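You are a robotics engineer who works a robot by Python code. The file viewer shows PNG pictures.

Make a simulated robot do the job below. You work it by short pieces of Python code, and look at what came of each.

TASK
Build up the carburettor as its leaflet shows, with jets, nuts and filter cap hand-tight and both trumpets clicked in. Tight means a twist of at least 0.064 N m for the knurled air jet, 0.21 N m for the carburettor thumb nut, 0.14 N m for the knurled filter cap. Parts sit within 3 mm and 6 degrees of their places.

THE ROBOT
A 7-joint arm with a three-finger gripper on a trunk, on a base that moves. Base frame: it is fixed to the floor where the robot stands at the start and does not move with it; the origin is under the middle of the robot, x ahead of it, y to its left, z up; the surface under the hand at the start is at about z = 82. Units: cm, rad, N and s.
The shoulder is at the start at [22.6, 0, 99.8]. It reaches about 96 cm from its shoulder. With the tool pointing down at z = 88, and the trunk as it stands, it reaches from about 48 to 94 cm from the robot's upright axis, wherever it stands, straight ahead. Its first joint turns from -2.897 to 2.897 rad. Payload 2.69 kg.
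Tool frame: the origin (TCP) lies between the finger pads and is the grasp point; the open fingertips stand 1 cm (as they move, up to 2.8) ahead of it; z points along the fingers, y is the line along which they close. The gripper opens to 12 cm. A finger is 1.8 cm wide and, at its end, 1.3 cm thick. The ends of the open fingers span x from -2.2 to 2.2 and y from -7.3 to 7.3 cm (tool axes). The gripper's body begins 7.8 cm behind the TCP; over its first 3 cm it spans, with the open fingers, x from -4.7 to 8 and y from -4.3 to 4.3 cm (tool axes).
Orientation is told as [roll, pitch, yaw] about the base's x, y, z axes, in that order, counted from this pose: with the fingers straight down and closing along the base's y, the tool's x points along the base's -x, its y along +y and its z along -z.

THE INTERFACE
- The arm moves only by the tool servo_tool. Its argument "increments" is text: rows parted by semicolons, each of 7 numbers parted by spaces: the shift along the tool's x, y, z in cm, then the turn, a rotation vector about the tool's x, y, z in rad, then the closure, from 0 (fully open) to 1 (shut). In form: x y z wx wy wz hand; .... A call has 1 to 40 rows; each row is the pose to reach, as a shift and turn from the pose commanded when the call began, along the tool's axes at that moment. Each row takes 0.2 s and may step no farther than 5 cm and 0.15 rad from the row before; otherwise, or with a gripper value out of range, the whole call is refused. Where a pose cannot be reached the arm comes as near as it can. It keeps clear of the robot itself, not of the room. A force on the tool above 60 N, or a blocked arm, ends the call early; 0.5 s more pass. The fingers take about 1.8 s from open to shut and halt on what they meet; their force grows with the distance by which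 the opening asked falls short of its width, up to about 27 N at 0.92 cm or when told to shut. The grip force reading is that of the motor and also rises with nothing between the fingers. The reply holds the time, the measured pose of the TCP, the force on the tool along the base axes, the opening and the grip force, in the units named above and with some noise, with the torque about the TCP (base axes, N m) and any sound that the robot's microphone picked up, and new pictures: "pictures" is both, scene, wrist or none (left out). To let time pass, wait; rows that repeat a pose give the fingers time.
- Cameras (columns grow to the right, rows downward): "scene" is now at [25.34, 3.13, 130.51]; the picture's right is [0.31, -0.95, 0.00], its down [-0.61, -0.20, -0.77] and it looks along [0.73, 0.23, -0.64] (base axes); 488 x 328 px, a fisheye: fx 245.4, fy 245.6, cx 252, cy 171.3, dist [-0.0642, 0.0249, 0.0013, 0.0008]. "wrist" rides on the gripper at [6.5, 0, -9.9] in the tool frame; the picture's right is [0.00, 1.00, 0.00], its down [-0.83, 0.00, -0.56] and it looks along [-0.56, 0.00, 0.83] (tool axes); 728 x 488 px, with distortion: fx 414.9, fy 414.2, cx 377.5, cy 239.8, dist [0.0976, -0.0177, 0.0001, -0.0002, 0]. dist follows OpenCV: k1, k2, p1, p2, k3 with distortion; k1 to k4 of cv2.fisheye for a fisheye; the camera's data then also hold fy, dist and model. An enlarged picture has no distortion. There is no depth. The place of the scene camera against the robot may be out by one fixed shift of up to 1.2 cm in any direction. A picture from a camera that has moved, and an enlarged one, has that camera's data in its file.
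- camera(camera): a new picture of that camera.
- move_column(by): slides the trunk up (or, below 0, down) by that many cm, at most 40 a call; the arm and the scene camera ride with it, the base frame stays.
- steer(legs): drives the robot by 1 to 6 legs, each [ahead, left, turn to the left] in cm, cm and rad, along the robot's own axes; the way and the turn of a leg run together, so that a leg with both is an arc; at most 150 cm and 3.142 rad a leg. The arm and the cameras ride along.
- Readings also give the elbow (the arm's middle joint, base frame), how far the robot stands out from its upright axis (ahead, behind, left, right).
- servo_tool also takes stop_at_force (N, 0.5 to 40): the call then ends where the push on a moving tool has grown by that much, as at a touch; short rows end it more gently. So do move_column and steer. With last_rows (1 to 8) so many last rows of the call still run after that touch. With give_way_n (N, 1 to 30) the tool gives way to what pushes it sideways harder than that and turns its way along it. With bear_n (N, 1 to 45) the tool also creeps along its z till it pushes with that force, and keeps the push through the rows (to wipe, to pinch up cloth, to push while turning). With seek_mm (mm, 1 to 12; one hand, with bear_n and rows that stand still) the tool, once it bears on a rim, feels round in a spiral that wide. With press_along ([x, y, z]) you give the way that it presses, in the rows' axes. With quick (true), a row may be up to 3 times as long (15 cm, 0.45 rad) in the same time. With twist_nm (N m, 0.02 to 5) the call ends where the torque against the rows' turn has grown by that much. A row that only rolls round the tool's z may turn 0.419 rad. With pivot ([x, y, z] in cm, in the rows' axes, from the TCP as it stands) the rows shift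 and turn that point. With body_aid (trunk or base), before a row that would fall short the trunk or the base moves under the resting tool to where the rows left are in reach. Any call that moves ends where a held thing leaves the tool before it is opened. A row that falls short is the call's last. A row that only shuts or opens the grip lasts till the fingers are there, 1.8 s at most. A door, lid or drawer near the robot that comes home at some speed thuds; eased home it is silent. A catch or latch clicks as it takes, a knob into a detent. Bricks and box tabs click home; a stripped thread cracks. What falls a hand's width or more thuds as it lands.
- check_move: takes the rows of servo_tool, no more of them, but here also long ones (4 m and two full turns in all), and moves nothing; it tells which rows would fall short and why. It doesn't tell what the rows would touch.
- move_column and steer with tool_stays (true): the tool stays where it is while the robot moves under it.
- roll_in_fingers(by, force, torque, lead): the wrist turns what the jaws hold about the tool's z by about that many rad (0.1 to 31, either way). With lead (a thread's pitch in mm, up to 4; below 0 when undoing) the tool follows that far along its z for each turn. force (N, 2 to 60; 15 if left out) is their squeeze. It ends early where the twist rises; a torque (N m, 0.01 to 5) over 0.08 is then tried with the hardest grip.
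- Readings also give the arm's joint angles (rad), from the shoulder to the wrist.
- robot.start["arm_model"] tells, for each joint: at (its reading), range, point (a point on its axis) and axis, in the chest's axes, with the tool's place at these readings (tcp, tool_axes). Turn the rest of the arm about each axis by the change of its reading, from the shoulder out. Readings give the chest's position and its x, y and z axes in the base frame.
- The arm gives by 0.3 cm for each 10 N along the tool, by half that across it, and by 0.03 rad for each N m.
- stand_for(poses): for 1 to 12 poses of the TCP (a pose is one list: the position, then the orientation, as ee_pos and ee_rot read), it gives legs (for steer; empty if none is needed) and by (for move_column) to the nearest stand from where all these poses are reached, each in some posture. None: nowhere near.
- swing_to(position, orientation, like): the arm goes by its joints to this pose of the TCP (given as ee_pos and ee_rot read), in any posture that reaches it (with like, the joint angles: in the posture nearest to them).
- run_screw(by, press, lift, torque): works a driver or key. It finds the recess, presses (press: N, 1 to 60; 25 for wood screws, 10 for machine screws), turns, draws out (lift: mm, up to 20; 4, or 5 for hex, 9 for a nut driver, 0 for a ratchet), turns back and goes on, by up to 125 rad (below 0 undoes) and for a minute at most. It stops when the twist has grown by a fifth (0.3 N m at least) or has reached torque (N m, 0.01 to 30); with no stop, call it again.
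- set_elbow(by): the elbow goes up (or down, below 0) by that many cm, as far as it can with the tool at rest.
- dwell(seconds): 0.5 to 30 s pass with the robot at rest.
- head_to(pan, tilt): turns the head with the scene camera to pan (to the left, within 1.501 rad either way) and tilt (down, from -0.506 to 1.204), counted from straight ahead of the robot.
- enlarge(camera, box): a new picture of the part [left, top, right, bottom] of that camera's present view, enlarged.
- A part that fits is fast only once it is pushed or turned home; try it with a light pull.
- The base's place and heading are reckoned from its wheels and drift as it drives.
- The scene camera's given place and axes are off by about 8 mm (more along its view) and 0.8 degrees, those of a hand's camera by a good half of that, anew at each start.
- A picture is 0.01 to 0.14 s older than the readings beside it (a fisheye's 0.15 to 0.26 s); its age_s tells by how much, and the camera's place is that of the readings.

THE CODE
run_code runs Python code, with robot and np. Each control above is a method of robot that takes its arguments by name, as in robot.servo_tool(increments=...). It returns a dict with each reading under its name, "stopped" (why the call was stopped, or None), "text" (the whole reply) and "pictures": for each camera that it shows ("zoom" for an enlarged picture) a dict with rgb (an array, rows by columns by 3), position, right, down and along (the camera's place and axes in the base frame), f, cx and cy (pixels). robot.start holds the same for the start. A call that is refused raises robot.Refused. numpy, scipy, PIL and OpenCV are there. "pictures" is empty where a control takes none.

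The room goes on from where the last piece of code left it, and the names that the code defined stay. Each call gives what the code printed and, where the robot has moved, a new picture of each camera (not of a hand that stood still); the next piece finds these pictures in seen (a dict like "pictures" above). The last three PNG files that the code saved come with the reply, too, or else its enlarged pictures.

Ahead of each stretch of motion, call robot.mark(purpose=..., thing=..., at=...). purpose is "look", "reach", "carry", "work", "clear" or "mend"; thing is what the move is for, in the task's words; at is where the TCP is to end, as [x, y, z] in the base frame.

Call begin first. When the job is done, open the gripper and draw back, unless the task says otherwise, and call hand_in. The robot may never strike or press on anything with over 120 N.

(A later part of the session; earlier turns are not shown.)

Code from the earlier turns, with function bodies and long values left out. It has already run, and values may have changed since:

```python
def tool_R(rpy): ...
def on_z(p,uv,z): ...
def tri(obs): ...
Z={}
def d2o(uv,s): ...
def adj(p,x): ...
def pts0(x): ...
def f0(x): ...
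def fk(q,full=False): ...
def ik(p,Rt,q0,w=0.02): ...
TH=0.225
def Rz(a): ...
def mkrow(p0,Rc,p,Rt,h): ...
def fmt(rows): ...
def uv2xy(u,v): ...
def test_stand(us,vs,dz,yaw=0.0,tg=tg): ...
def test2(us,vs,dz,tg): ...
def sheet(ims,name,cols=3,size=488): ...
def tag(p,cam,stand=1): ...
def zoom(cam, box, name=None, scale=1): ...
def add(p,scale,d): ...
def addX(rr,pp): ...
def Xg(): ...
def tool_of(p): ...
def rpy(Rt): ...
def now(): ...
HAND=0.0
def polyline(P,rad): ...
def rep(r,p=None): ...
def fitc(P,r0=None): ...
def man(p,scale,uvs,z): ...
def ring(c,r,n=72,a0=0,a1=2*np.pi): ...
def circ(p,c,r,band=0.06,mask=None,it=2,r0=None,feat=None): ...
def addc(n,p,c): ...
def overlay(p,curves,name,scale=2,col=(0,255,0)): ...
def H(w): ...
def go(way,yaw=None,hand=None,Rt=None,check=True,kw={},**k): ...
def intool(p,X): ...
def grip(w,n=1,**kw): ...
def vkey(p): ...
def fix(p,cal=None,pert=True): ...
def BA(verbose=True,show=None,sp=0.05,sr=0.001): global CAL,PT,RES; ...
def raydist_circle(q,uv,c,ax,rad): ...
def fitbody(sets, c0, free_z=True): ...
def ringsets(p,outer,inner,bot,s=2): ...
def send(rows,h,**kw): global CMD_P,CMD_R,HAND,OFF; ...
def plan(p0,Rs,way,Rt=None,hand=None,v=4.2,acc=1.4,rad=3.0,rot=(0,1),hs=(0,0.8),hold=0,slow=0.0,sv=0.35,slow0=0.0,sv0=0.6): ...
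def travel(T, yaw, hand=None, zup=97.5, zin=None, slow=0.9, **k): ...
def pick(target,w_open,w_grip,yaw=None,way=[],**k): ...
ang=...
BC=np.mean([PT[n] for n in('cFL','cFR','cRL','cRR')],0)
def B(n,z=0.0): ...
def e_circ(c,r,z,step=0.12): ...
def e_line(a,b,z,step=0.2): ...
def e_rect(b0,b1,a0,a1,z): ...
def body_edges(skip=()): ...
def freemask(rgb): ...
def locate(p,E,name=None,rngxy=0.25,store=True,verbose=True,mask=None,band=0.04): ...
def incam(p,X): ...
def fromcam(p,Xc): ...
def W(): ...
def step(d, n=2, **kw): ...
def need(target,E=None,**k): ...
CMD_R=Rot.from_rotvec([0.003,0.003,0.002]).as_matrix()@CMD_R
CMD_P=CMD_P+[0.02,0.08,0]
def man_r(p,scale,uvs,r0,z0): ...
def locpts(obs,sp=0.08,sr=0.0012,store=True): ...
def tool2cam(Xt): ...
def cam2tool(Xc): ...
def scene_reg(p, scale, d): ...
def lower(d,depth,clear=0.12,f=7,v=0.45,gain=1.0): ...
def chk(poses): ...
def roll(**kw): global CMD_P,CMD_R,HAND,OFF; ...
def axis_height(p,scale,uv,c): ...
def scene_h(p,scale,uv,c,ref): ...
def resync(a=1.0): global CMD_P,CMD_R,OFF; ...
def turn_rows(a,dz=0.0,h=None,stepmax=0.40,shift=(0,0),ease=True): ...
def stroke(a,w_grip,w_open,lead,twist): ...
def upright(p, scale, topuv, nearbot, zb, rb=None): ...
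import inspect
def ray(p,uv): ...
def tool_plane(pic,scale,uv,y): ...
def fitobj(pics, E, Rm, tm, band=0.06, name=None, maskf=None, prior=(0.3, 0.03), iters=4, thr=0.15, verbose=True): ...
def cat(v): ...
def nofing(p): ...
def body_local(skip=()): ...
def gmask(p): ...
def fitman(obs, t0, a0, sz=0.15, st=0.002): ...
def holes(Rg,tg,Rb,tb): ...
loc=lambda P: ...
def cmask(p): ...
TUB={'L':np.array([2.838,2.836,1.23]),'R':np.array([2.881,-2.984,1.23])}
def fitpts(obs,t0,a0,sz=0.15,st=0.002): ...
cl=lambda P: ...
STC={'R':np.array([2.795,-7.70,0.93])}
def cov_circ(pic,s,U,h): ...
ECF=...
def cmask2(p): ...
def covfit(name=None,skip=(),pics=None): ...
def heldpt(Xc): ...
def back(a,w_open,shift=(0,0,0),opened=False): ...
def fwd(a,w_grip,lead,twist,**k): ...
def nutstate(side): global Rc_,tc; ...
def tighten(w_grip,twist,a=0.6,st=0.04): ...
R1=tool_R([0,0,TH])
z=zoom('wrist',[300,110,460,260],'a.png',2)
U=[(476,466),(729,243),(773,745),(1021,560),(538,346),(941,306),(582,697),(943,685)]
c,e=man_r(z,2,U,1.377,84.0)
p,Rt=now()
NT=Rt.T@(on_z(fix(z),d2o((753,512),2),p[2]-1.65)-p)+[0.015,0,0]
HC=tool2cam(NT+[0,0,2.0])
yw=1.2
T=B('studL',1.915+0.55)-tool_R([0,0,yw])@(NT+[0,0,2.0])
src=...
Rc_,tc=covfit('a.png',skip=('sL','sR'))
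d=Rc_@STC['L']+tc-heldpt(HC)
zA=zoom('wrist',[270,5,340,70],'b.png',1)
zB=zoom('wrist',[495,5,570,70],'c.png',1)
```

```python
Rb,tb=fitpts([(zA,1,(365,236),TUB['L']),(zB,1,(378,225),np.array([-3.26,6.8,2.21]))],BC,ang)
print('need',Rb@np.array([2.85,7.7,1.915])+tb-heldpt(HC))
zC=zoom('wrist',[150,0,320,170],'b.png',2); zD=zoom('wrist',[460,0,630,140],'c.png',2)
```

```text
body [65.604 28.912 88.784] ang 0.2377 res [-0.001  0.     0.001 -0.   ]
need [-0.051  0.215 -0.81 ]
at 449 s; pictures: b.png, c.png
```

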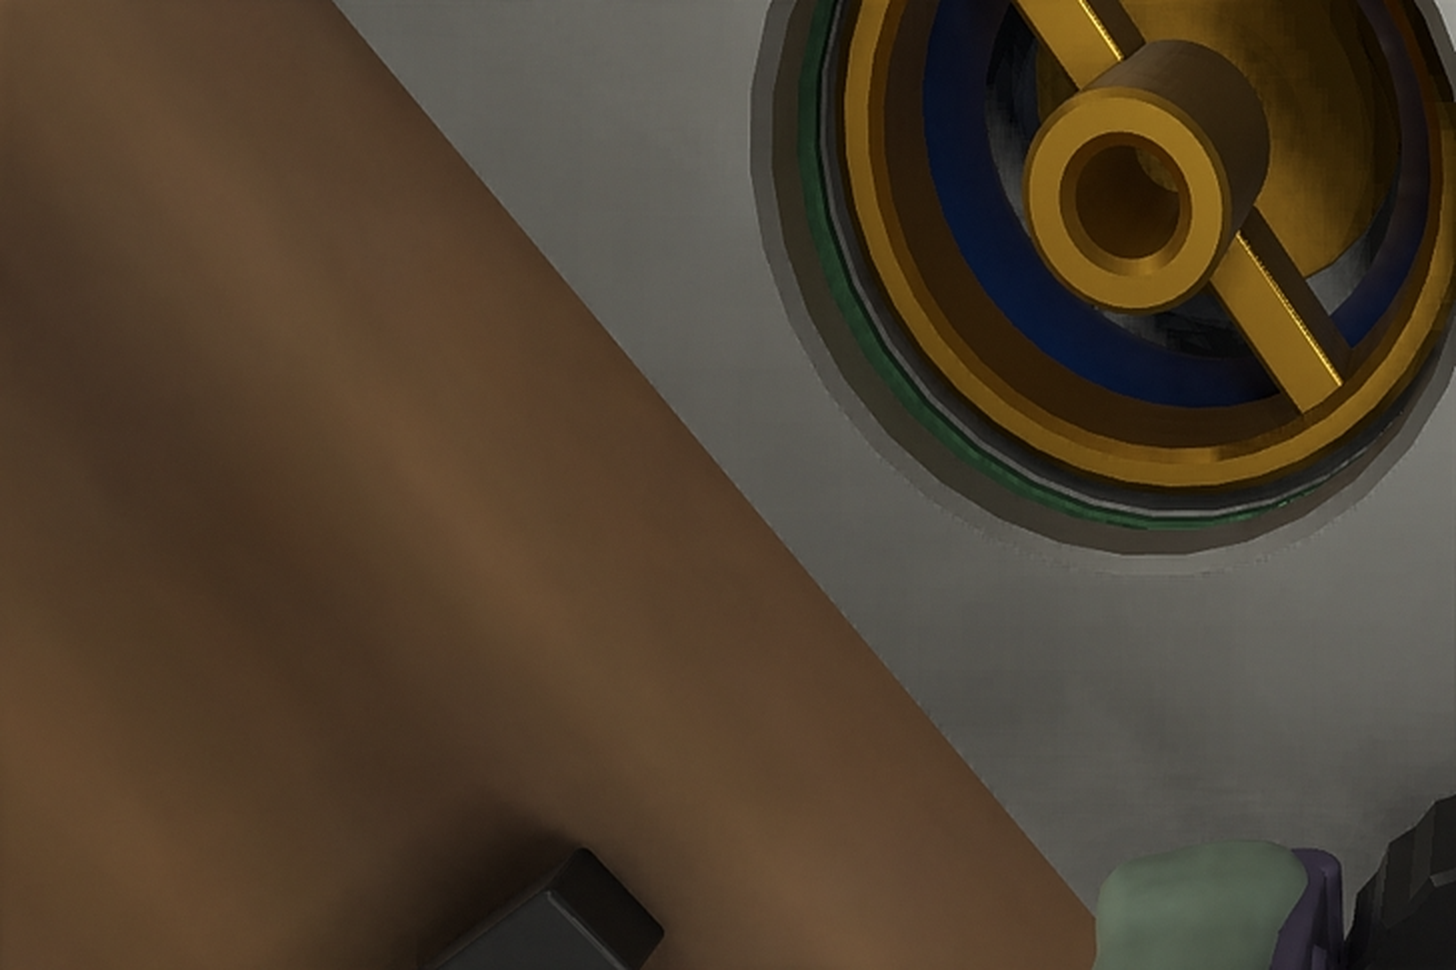

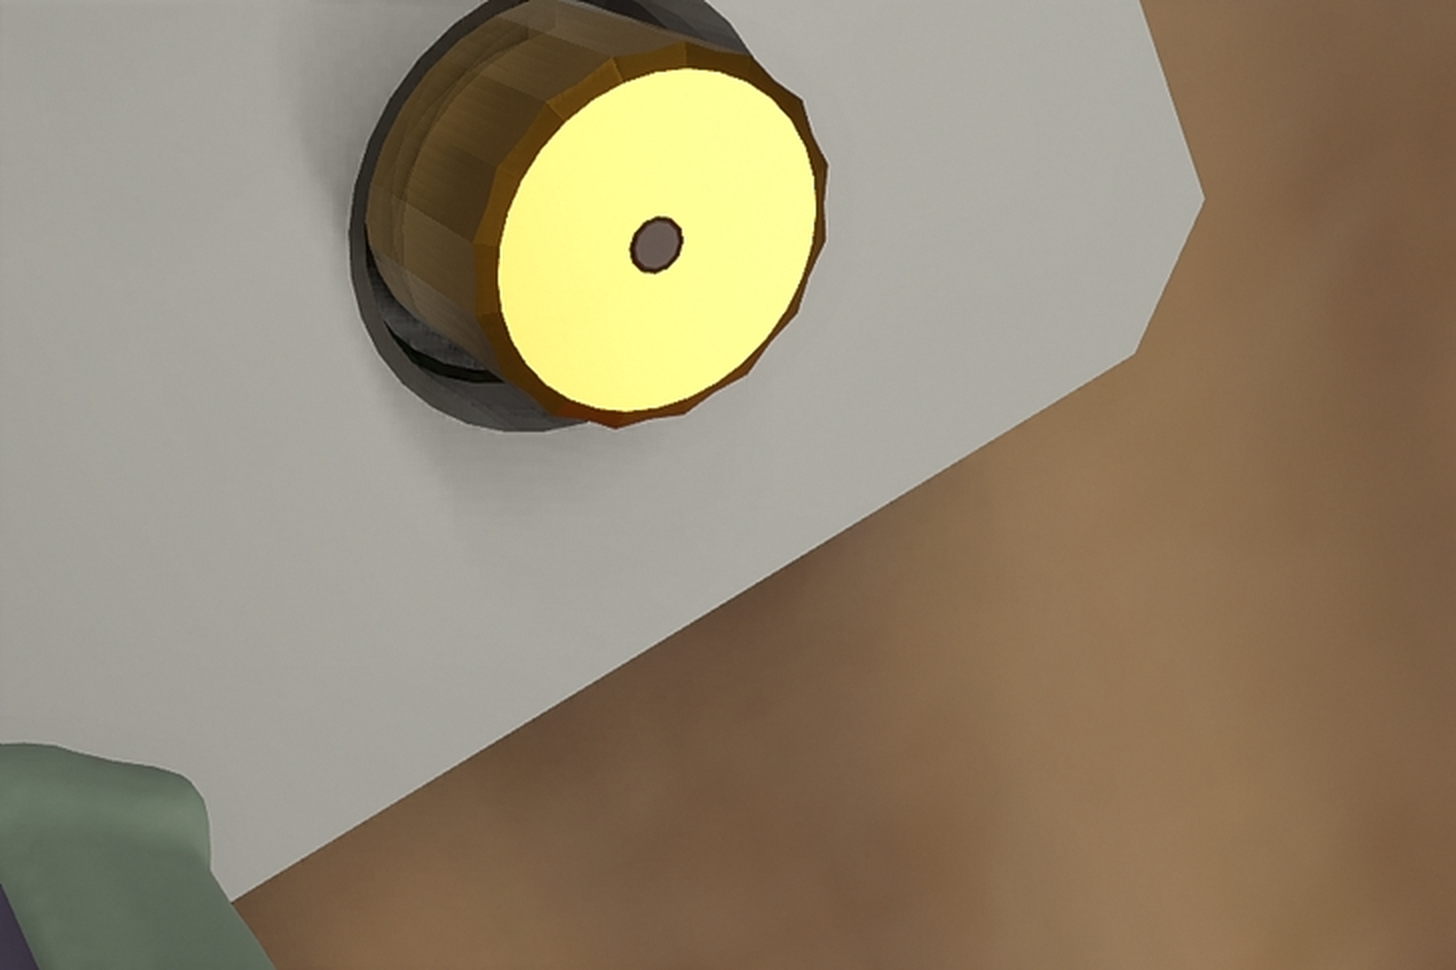

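```python
obs=[(zC,2,[(331,1),(700,442),(1094,914)],'b',(5.86,0)),(zD,2,[(232,901),(700,616),(1137,352)],'a',(9.0,0)),(zD,2,[(1140,1),(1204,198)],'b',(-5.86,0)),
(zC,2,[(750,140),(766,5),(790,300),(850,425),(950,515),(1060,562),(1170,575),(1290,548),(1400,460)],'c',(2.85,2.9,2.13,0)),
(zD,2,[(349,240),(380,115),(480,3),(385,365),(450,420),(520,433),(720,12)],'c',(-3.24,6.8,1.017,0))]
Rc_,tc=fitman(obs,B((0.05,0),1.0),ang)
print('need',Rc_@STC['L']+tc-heldpt(HC))
cl=lambda P:(Rc_.T@(P-tc)).round(3)
print('tube',cl(on_z(fix(zA,pert=False),(365,236),tc[2]+0.23)),'jet',cl(on_z(fix(zB,pert=False),(378,225),tc[2]+1.21)))
```

```text
body [65.675 28.882 89.805] ang 0.2362 tilt [-0.0005, -0.0002] res [-0.01 -0.01 -0.02 -0.   -0.    0.01  0.01  0.01  0.02  0.05 -0.03  0.03  0.02 -0.    0.    0.02  0.   -0.01  0.    0.01 -0.    0.01 -0.    0.01]
need [-0.036  0.188 -0.777]
tube [2.767 2.886 0.231] jet [-3.327  6.833  1.214]
at 449 s; pictures: none, as the robot has not moved
```

```python
d=np.array([-0.043,0.2,-0.78]); p0=now()[0]
r=lower(d,0.75,f=5,v=0.35,gain=0.85)
print(now()[0]-p0)
zA=zoom('wrist',[270,5,340,80],'b.png',1); zB=zoom('wrist',[505,5,580,80],'c.png',1); z=zoom('wrist',[300,110,460,260],'a.png',1)
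```

```text
TCP [66.674 37.101 94.005] rpy [0.0027, -0.0057, 1.2019] t 450.4 w 2.64 ff 14.4 F [0.5, 0.4, 0.7] T [-0.01, -0.05, -0.05] STOPPED: stopped in row 6: the force on the tool changed by as much as was asked; the commanded pose now lies on the row's line, as far along as the tool got q7 -2.616 chest [28.43, 15.77, 99.84] ["joints allow a turn about the tool's z of: [5.76, -0.349]", "stopped in row 6: the force on the tool changed by as much as was asked; the commanded pose now lies on the row's line, as far along as the tool got"]
   meas-cmd [ 0.026 -0.161  0.126] [0.0062, 0.0004, 0.0019] q [0.81, 1.803, -1.147, 2.217, -1.124, 1.747, -2.616]
[-0.031  0.09  -1.154]
at 450 s; pictures: scene, wrist, b.png, c.png, a.png
```

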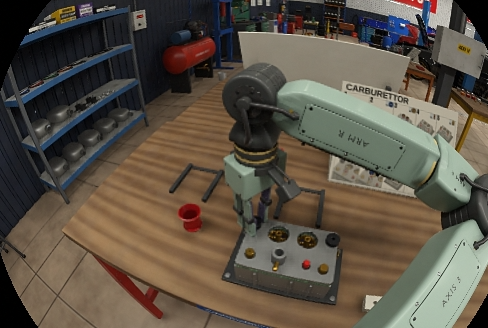

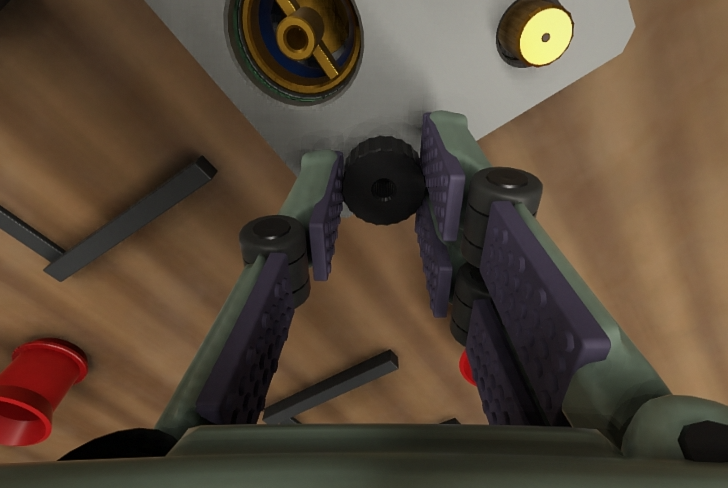

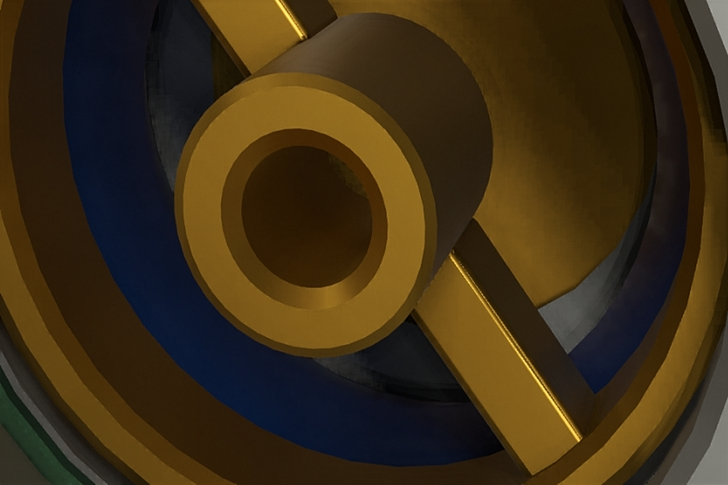

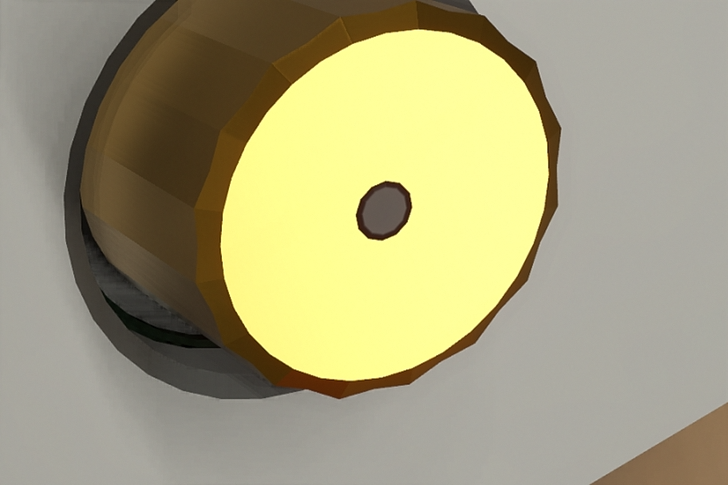

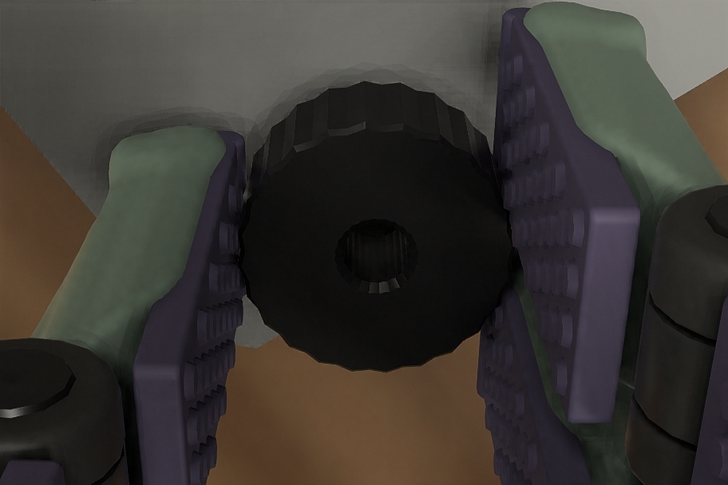

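```python
Rb,tb=fitpts([(zA,1,(304,218),TUB['L']),(zB,1,(384,210),np.array([-3.26,6.8,2.21]))],BC,ang)
d=Rb@np.array([2.85,7.7,1.915])+tb-heldpt(HC); print('need',d)
assert d[2]>0.25 and np.linalg.norm(d[:2])<0.13
robot.mark(purpose='work',thing='thumb nut',at=[66.65,37.1,93.55])
pv=np.array([0.07,0.02,0]); rows=turn_rows(5.25,0.084,HAND)
rows=[r_+np.r_[pv-Rz(r_[5])@pv+[0,0,0.05],0,0,0,0] for r_ in rows]
r=send(rows,HAND,twist_nm=0.15)
z=zoom('wrist',[300,110,460,260],'a.png',1)
```

```text
body [65.614 28.856 88.887] ang 0.2361 res [-0.  0.  0. -0.]
need [0.005 0.062 0.448]
TCP [66.451 37.136 93.884] rpy [-0.0049, -0.0086, 2.2333] t 454.0 w 2.64 ff 14.7 F [1.4, 0.9, 3.1] T [-0.01, -0.02, 0.02] q7 2.567 chest [28.43, 15.77, 99.86] ["joints allow a turn about the tool's z of: [0.524, -5.76]"]
   meas-cmd [-0.126 -0.136  0.139] [0.0098, 0.0014, 0.0001] q [0.869, 1.943, -1.208, 2.22, -1.058, 1.607, 2.567]
at 454 s; pictures: scene, wrist, a.png
```

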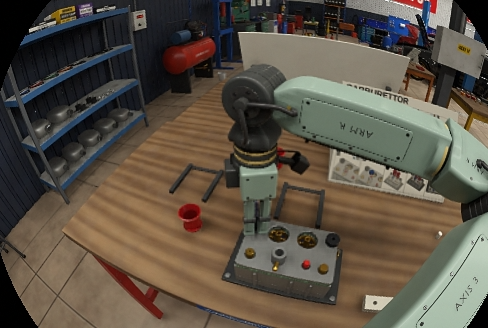

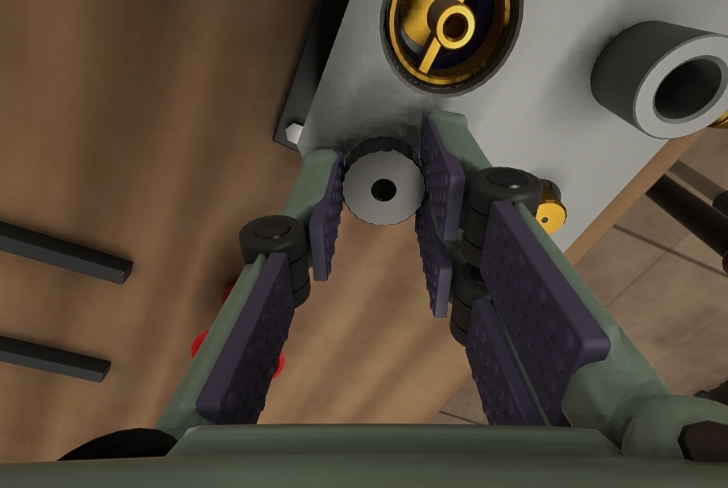

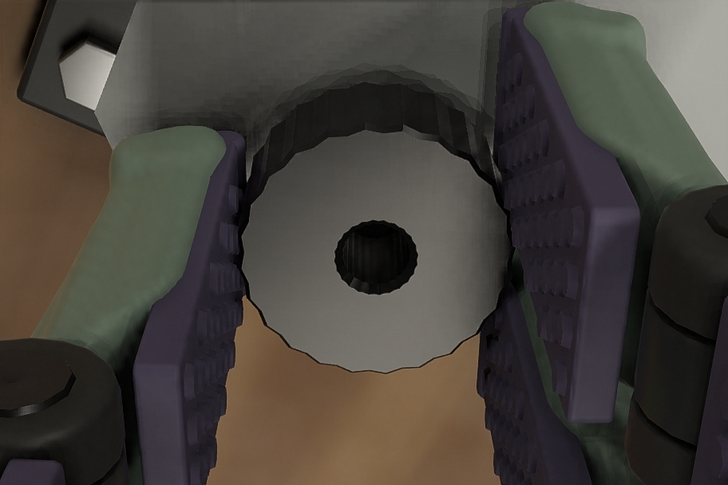

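```python
for i in range(4):
    back(5.25,3.5,shift=tuple(CMD_R@pv*0.8+[0.02,0.01,0]) if i==0 else (0,0,0))
    r=fwd(5.25,2.1,1.0,0.11)
    if r['stopped']: resync(1.0); break
    if np.linalg.norm(r['contact_force'])>8: break
z=zoom('wrist',[300,110,460,260],'a.png',1)
```

```text
TCP [66.612 37.246 93.964] rpy [0.0065, -0.01, 1.207] t 457.9 w 3.44 ff 0.2 F [-0.2, -0.6, -0.1] T [0.01, 0.03, -0.01] q7 -2.62 chest [28.47, 15.71, 99.77] ["joints allow a turn about the tool's z of: [5.76, -0.349]"]
   meas-cmd [-0.006  0.018  0.22 ] [0.0117, 0.0024, 0.007] q [0.808, 1.794, -1.141, 2.22, -1.126, 1.752, -2.62]
TCP [66.492 36.996 93.73 ] rpy [-0.0017, -0.0066, 2.2346] t 462.0 w 2.62 ff 13.7 F [0.1, -1.1, 0.2] T [0.02, -0.05, 0.03] q7 2.569 chest [28.47, 15.71, 99.81] ["joints allow a turn about the tool's z of: [0.524, -5.76]"]
   meas-cmd [-0.127 -0.232  0.069] [0.0062, 0.0027, 0.0014] q [0.864, 1.929, -1.206, 2.218, -1.065, 1.62, 2.569]
TCP [66.67  37.145 93.702] rpy [0.0045, -0.0083, 1.2077] t 465.9 w 3.44 ff 0.0 F [-0.6, -0.2, 0.0] T [-0.02, 0.01, -0.01] q7 -2.611 chest [28.4, 15.77, 99.98] ["joints allow a turn about the tool's z of: [5.76, -0.349]"]
   meas-cmd [ 0.052 -0.083  0.041] [0.0093, 0.0012, 0.0078] q [0.801, 1.773, -1.145, 2.224, -1.141, 1.761, -2.611]
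TCP [66.372 37.037 93.575] rpy [-0.0034, -0.0117, 2.2367] t 469.9 w 2.59 ff 12.9 F [-1.1, 1.5, -0.2] T [0.04, 0.03, 0.03] q7 2.571 chest [28.54, 15.9, 99.83] ["joints allow a turn about the tool's z of: [0.524, -5.76]"]
   meas-cmd [-0.246 -0.191 -0.003] [0.0113, 0.0046, 0.0035] q [0.867, 1.922, -1.204, 2.225, -1.068, 1.616, 2.571]
TCP [66.494 37.186 93.592] rpy [0.0055, -0.0052, 1.2103] t 473.8 w 3.43 ff 0.0 F [-0.8, -0.3, -0.4] T [-0.01, 0.01, 0.0] q7 -2.615 chest [28.51, 15.82, 99.8] ["joints allow a turn about the tool's z of: [5.76, -0.349]"]
   meas-cmd [-0.125 -0.042  0.015] [0.0068, 0.0032, 0.0103] q [0.801, 1.778, -1.143, 2.22, -1.134, 1.763, -2.615]
TCP [66.432 37.159 93.673] rpy [-0.0049, -0.0085, 2.2373] t 477.9 w 2.66 ff 13.6 F [-0.7, 3.3, 0.5] T [0.03, 0.1, 0.0] q7 2.564 chest [28.52, 15.78, 100.1] ["joints allow a turn about the tool's z of: [0.524, -5.76]"]
   meas-cmd [-0.187 -0.069  0.179] [0.0097, 0.0013, 0.0041] q [0.873, 1.937, -1.216, 2.227, -1.066, 1.599, 2.564]
TCP [66.588 37.18  93.589] rpy [0.008, -0.0047, 1.2057] t 481.7 w 3.50 ff 0.1 F [0.1, -0.4, 1.0] T [0.01, 0.02, 0.03] q7 -2.608 chest [28.5, 15.77, 100.08] ["joints allow a turn about the tool's z of: [5.76, -0.349]"]
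   meas-cmd [-0.031 -0.048  0.095] [0.0073, 0.0057, 0.0057] q [0.799, 1.77, -1.147, 2.224, -1.143, 1.765, -2.608]
TCP [66.461 36.864 93.419] rpy [-0.0061, -0.008, 2.8405] t 485.6 w 2.64 ff 12.9 F [0.3, 1.4, -0.5] T [0.02, -0.01, -0.07] STOPPED: stopped in row 15: the torque grew by the amount asked; the commanded pose is now the measured one q7 1.962 chest [28.49, 15.74, 99.78] ["joints allow a turn about the tool's z of: [1.047, -5.061]", 'stopped in row 15: the torque grew by the amount asked; the commanded pose is now the measured one']
   meas-cmd [-0.157 -0.364 -0.074] [0.011, -0.0022, 1.6405] q [0.867, 1.923, -1.211, 2.224, -1.072, 1.614, 1.962]
at 486 s; pictures: scene, wrist, a.png
```

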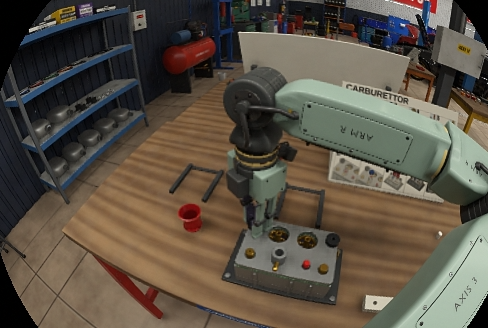

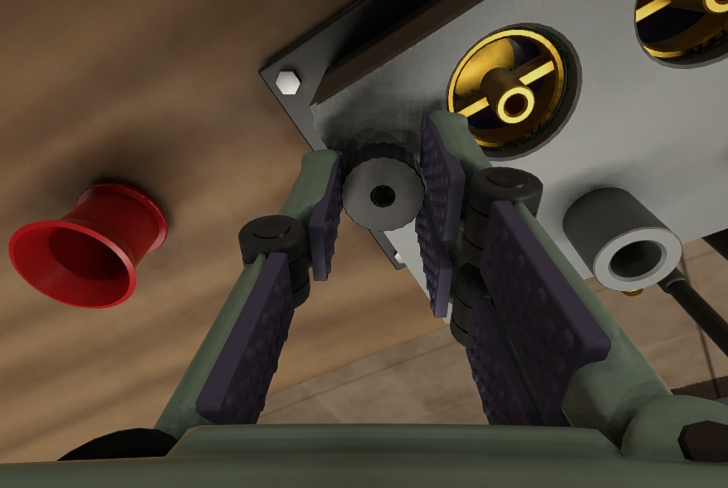

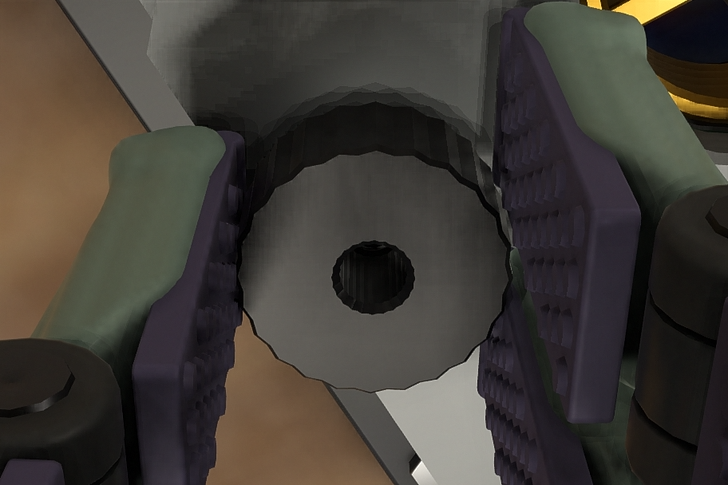

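```python
back(2.2,3.5)
r=tighten(1.3,0.28,a=2.8,st=0.08)
z=zoom('wrist',[300,110,460,260],'a.png',1)
```

```text
TCP [66.69  36.841 93.545] rpy [-0.0027, 0.0063, -1.239] t 487.9 w 3.44 ff 0.1 F [-1.8, -0.1, -0.1] T [-0.01, 0.02, 0.01] q7 -0.183 chest [28.47, 15.72, 99.79] ["joints allow a turn about the tool's z of: [3.316, -2.793]"]
   meas-cmd [ 0.229 -0.024  0.126] [-0.0031, -0.0013, 0.0037] q [0.819, 1.81, -1.164, 2.225, -1.127, 1.724, -0.183]
TCP [66.621 36.68  93.34 ] rpy [-0.0071, 0.0056, -1.358] t 489.6 w 2.60 ff 27.0 F [-0.1, 1.1, 1.0] T [0.04, 0.1, -0.18] STOPPED: stopped in row 4: the torque grew by the amount asked; the commanded pose is now the measured one q7 -0.072 chest [28.48, 15.74, 99.78] ["joints allow a turn about the tool's z of: [3.142, -2.967]", 'stopped in row 4: the torque grew by the amount asked; the commanded pose is now the measured one']
   meas-cmd [ 0.16  -0.184 -0.08 ] [-0.0042, 0.0023, 0.0008] q [0.829, 1.829, -1.173, 2.227, -1.115, 1.705, -0.072]
   turned 0.119
at 490 s; pictures: scene, wrist, a.png
```

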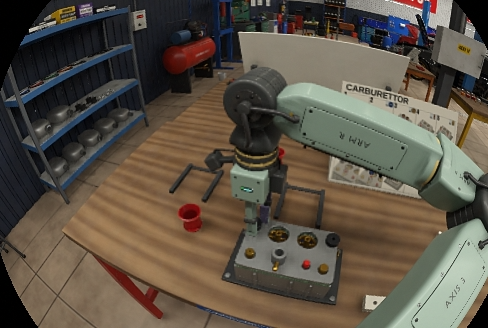

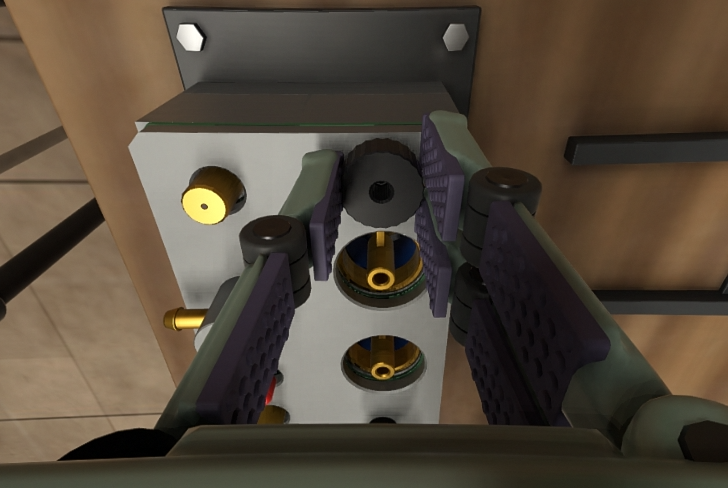

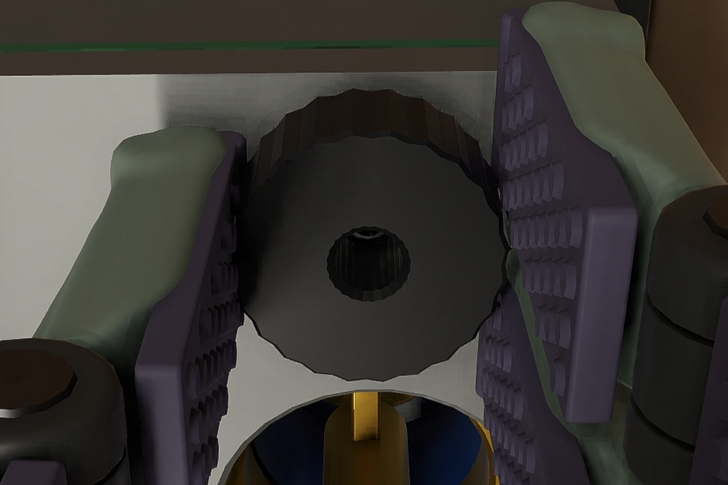

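```python
rows=[np.r_[0,0,0,0,0,0.025*(i+1),HAND] for i in range(4)]
r=send(rows,HAND,twist_nm=0.52)
if r['stopped']: resync(1.0)
z2=zoom('wrist',[300,110,460,260],'a.png',1)
for k in range(3):
    print(robot.check_move(increments='0 0 0 0 0 0 %.3f'%HAND).get('ft_torque'),end=' ')
```

```text
TCP [66.558 36.789 93.457] rpy [-0.0044, 0.0075, -1.4412] t 491.4 w 2.60 ff 27.0 F [0.2, -1.0, 1.0] T [0.01, 0.01, 0.39] q7 0.005 chest [28.49, 15.73, 99.78] ["joints allow a turn about the tool's z of: [3.142, -3.142]"]
   meas-cmd [-0.063  0.109  0.117] [0.003, -0.0029, 0.0167] q [0.836, 1.845, -1.178, 2.227, -1.11, 1.689, 0.005]
None None None
at 491 s; pictures: scene, wrist, a.png
```

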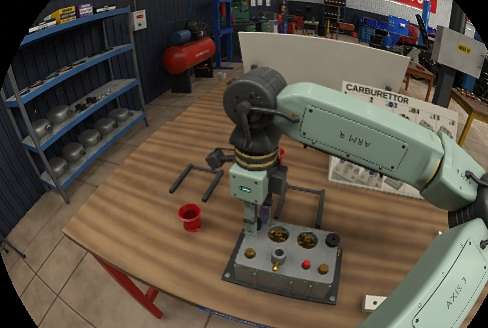

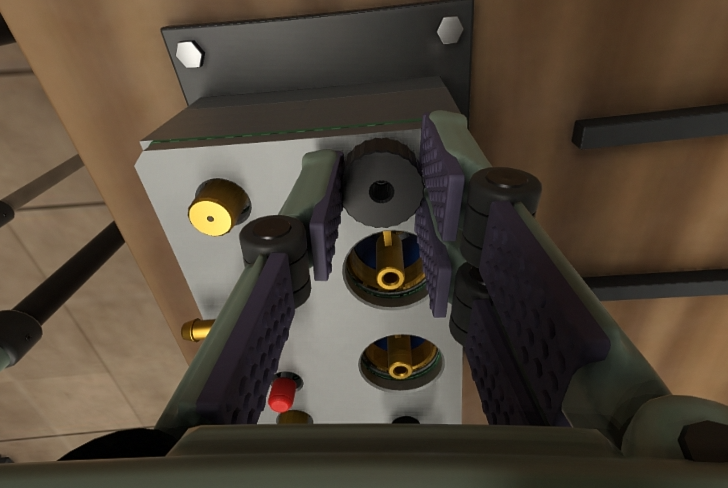

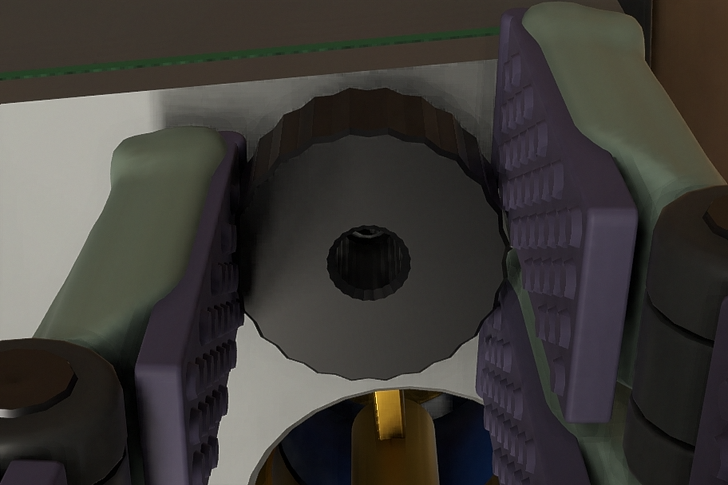

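```python
robot.mark(purpose='clear',thing='thumb nut',at=[66.6,36.8,96.0])
r=grip(4.0,1)
resync(0.7)
T=B('studR',3.0)-tool_R([0,0,-1.2])@np.array([0.12,0,1.6])+[0,0,1.9]
robot.mark(purpose='reach',thing='thumb nut',at=[float(T[0]),float(T[1]),93.5])
r=travel(T,-1.2,zup=96.6,zin=96.6,slow0=1.0,slow=0.5,rad=1.2,v=3.5)
z=zoom('wrist',[300,80,460,220],'a.png',2)
```

```text
TCP [66.636 36.671 93.365] rpy [-0.0042, 0.0079, -1.4558] t 492.2 w 3.92 ff 0.1 F [0.4, -0.4, 0.6] T [0.0, 0.02, -0.01] q7 0.017 chest [28.48, 15.73, 99.78] ['mean force: [-0.03, -0.01, -0.21]', "joints allow a turn about the tool's z of: [3.142, -3.142]"]
   meas-cmd [ 0.015 -0.01   0.025] [0.0034, -0.0031, 0.0022] q [0.836, 1.847, -1.18, 2.227, -1.108, 1.688, 0.017]
TCP [70.246 21.961 95.376] rpy [0.0003, 0.0001, -1.1972] t 494.7 w 3.92 ff 0.1 F [-0.5, 0.3, -0.4] T [0.01, 0.01, -0.01] q7 -0.651 chest [28.48, 15.73, 99.74] ["joints allow a turn about the tool's z of: [0.873, -2.443]"]
   meas-cmd [ 0.036  0.137 -0.041] [0.0002, -0.0003, 0.0028] q [1.295, 1.817, -1.087, 2.248, -1.068, 1.77, -0.651]
at 495 s; pictures: scene, wrist, a.png
```

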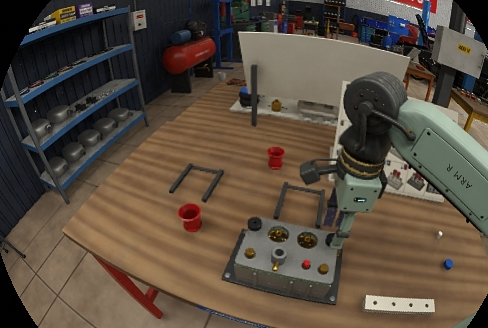

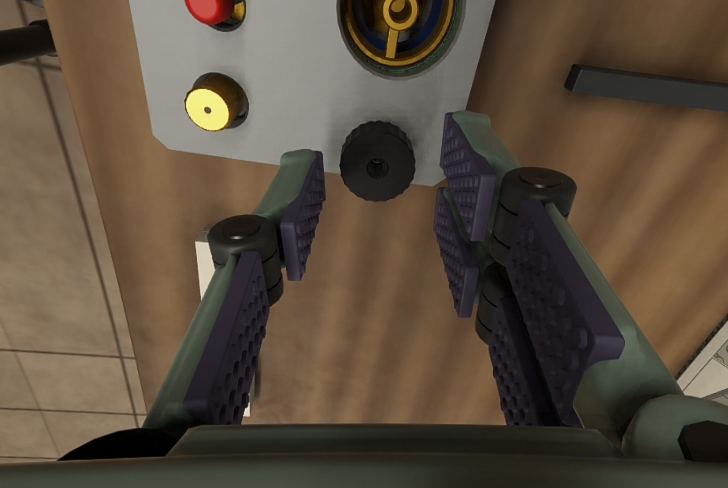

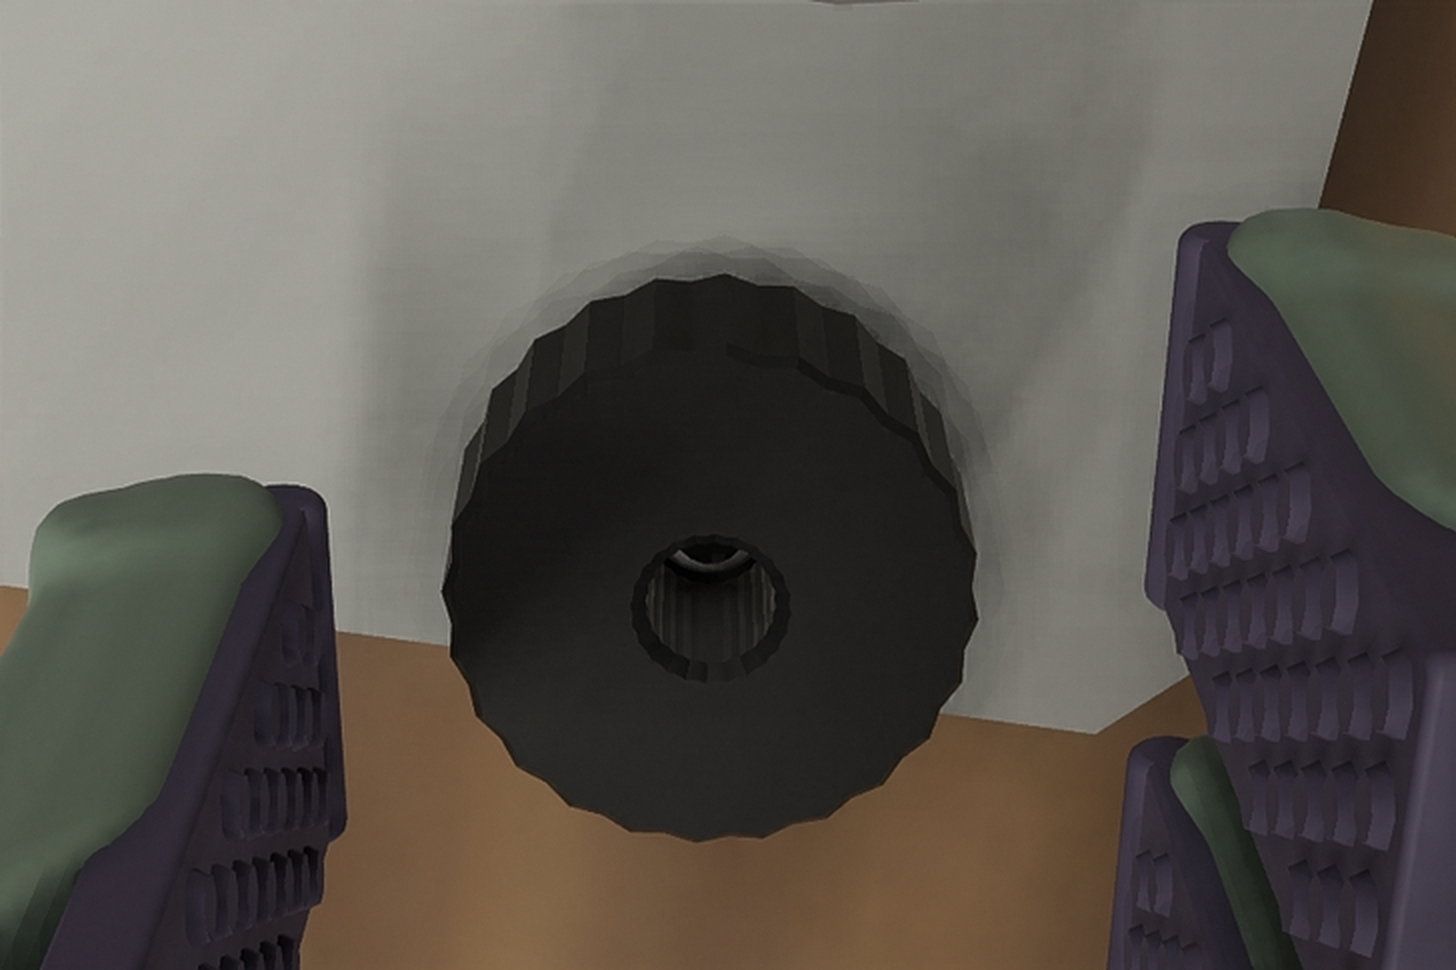

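```python
U=[(442,592),(727,344),(978,620),(696,842),(931,737),(516,766),(921,436),(480,463)]
c,e=man_r(z,2,U,1.377,91.9); print(c,e)
p,Rt=now(); d=c-Rt@np.array([0.12,0.0,1.55])-p; print(d)
r=pick(CMD_P+d,3.9,1.3,way=[CMD_P+[d[0],d[1],-0.6]])
za=zoom('wrist',[300,110,460,260],'a.png',1)
robot.mark(purpose='work',thing='thumb nut',at=[float(x) for x in CMD_P])
r=send([np.r_[0,0,0,0,0,0.02*(i+1),HAND] for i in range(3)],HAND,twist_nm=0.42)
if r['stopped']: resync(1.0)
zb=zoom('wrist',[300,110,460,260],'b.png',1)
```

```text
[70.043 22.019 91.904] 0.002316180789798783
[-0.16  -0.054 -1.922]
TCP [70.175 21.879 93.655] rpy [0.0022, -0.0012, -1.1961] t 496.5 w 2.68 ff 26.8 F [2.6, -0.1, 0.1] T [0.04, -0.03, 0.09] q7 -0.646 chest [28.5, 15.74, 99.73] ['mean force: [1.37, 0.15, -0.35]', "joints allow a turn about the tool's z of: [1.047, -2.443]"]
   meas-cmd [0.125 0.109 0.16 ] [-0.0003, -0.0025, 0.0039] q [1.304, 1.792, -1.122, 2.283, -1.108, 1.745, -0.646]
TCP [70.169 21.769 93.616] rpy [-0.0025, -0.0059, -1.2521] t 497.7 w 2.64 ff 27.1 F [0.4, -0.4, -1.0] T [0.01, -0.01, 0.11] q7 -0.595 chest [28.48, 15.72, 99.74] ["joints allow a turn about the tool's z of: [0.873, -2.443]"]
   meas-cmd [ 0.118 -0.002  0.12 ] [-0.0064, 0.0006, 0.0079] q [1.306, 1.805, -1.129, 2.279, -1.101, 1.74, -0.595]
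at 498 s; pictures: scene, wrist, a.png, b.png
```

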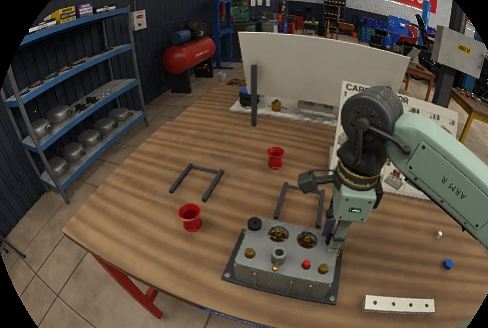

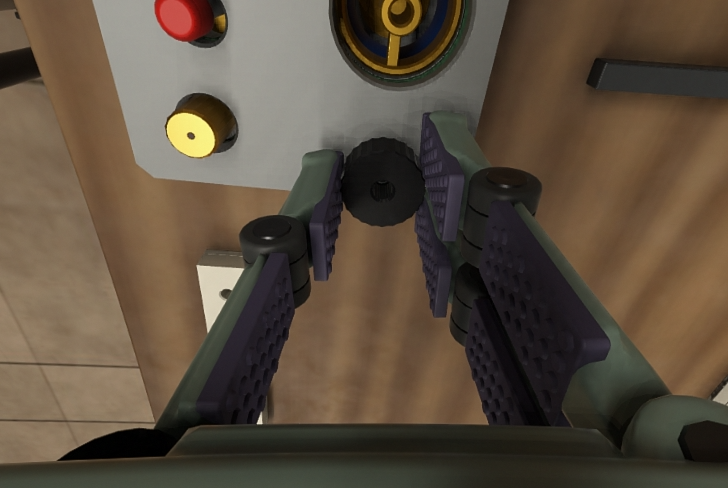

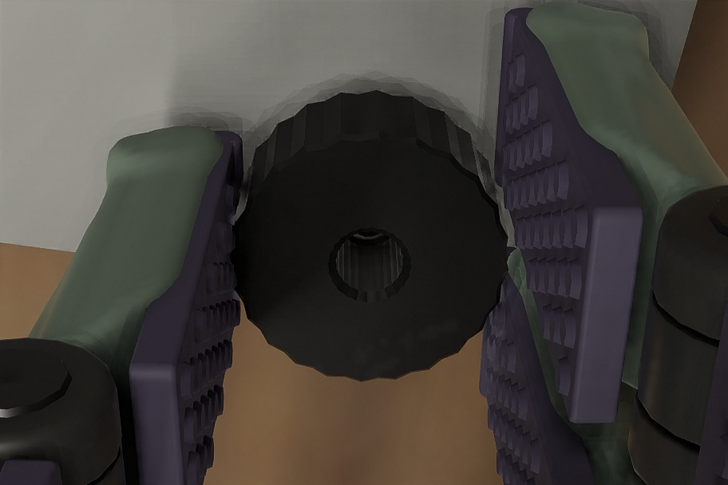

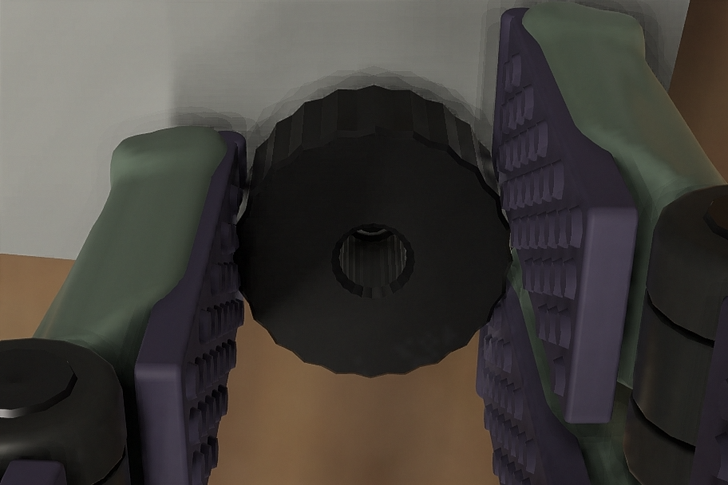

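```python
r=send([np.r_[0,0,0,0,0,0.03*(i+1),HAND] for i in range(3)],HAND,twist_nm=0.35)
if r['stopped']: resync(1.0)
zb=zoom('wrist',[300,110,460,260],'b.png',1)
```

```text
TCP [70.056 21.76  93.421] rpy [-0.002, 0.0009, -1.3416] t 498.6 w 2.64 ff 26.9 F [-0.1, -1.3, 0.5] T [-0.02, -0.1, 0.16] q7 -0.515 chest [28.49, 15.73, 99.74] ["joints allow a turn about the tool's z of: [0.873, -2.618]"]
   meas-cmd [ 0.005 -0.01  -0.075] [0.0005, 0.0022, 0.0084] q [1.318, 1.817, -1.134, 2.283, -1.094, 1.721, -0.515]
at 499 s; pictures: scene, wrist, b.png
```

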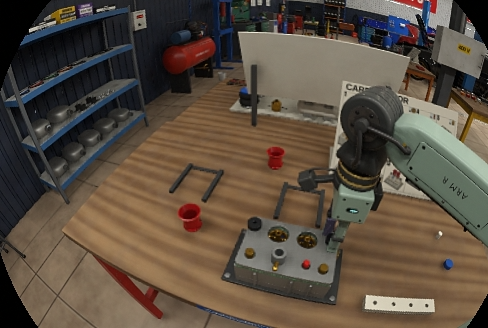

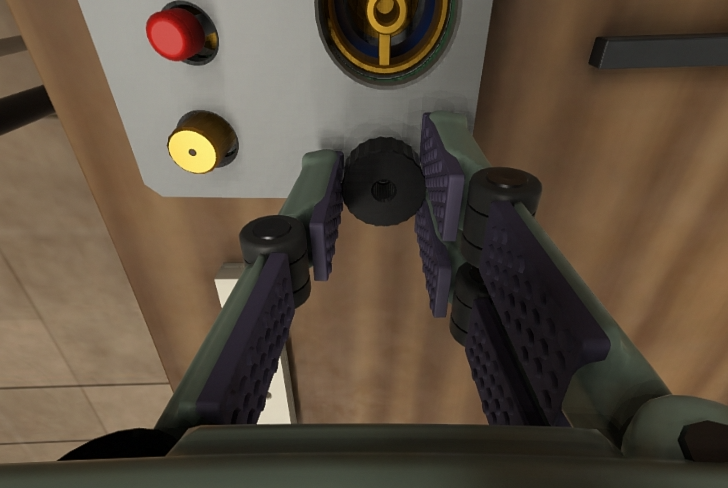

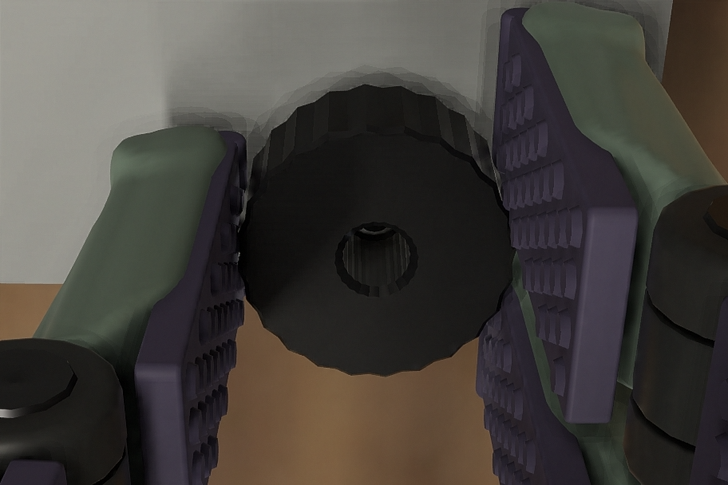

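```python
robot.mark(purpose='clear',thing='thumb nut',at=[70.1,21.85,96.5])
r=grip(3.8,1)
zf=zoom('scene',[425,220,455,250],'a.png',2); zk=zoom('scene',[433,249,463,279],'b.png',2)
import os; print([f for f in os.listdir('.') if f.endswith('.png')]); print(list(Z.keys()) if isinstance(Z,dict) else type(Z))
```

```text
TCP [70.042 21.859 93.536] rpy [-0.0008, 0.0001, -1.3522] t 499.2 w 3.74 ff 0.1 F [0.4, 0.0, 0.3] T [0.01, -0.02, -0.02] q7 -0.504 chest [28.49, 15.73, 99.74] ['mean force: [0.55, -0.34, 0.1]', "joints allow a turn about the tool's z of: [0.873, -2.618]"]
   meas-cmd [-0.009  0.088  0.041] [-0.0001, 0.0008, -0.0022] q [1.318, 1.819, -1.134, 2.283, -1.094, 1.719, -0.504]
['a.png', 'c.png', 'b.png']
['s_body', 's_right', 'w_body', 'w_rack', 'w_small', 'w_cover', 'w1_body', 's1_body', 'w1_far', 's1_far', 's1_left', 'w2_v', 's2_h', 'w2_g', 'w3', 'w4', 'w4b', 'w4c', 's4', 'w5', 's5', 'w5b', 'w6', 'w7', 'w8', 'w9', 'w9b', 'w9c', 's9', 'w10', 's10', 'w10b', 'w11', 'a1', 'a1b', 'sa1', 'sa2', 'a2', 'a3', 'sa3', 'a4', 'sa4', 'a5', 'a6', 'a7', 'a8', 'a9', 'a10', 't1', 't2', 'st2', 't3', 'st3', 't4', 'st4', 't5', 't6', 't7', 't8', 'j1', 'j2', 'j3', 'sj3', 'j4', 'j5', 'sj5', 'j6', 'sj6', 'j7', 'j8', 'j9', 'j10', 'j11', 'sj11', 'j12', 'j13', 'j14', 'p1', 'p2', 'p3', 'sp3', 'p4', 'f1', 'sf1', 'f2', 'f3', 'f4', 'sf4', 'l1', 'l2', 'l3']
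at 499 s; pictures: scene, wrist, a.png, b.png
```

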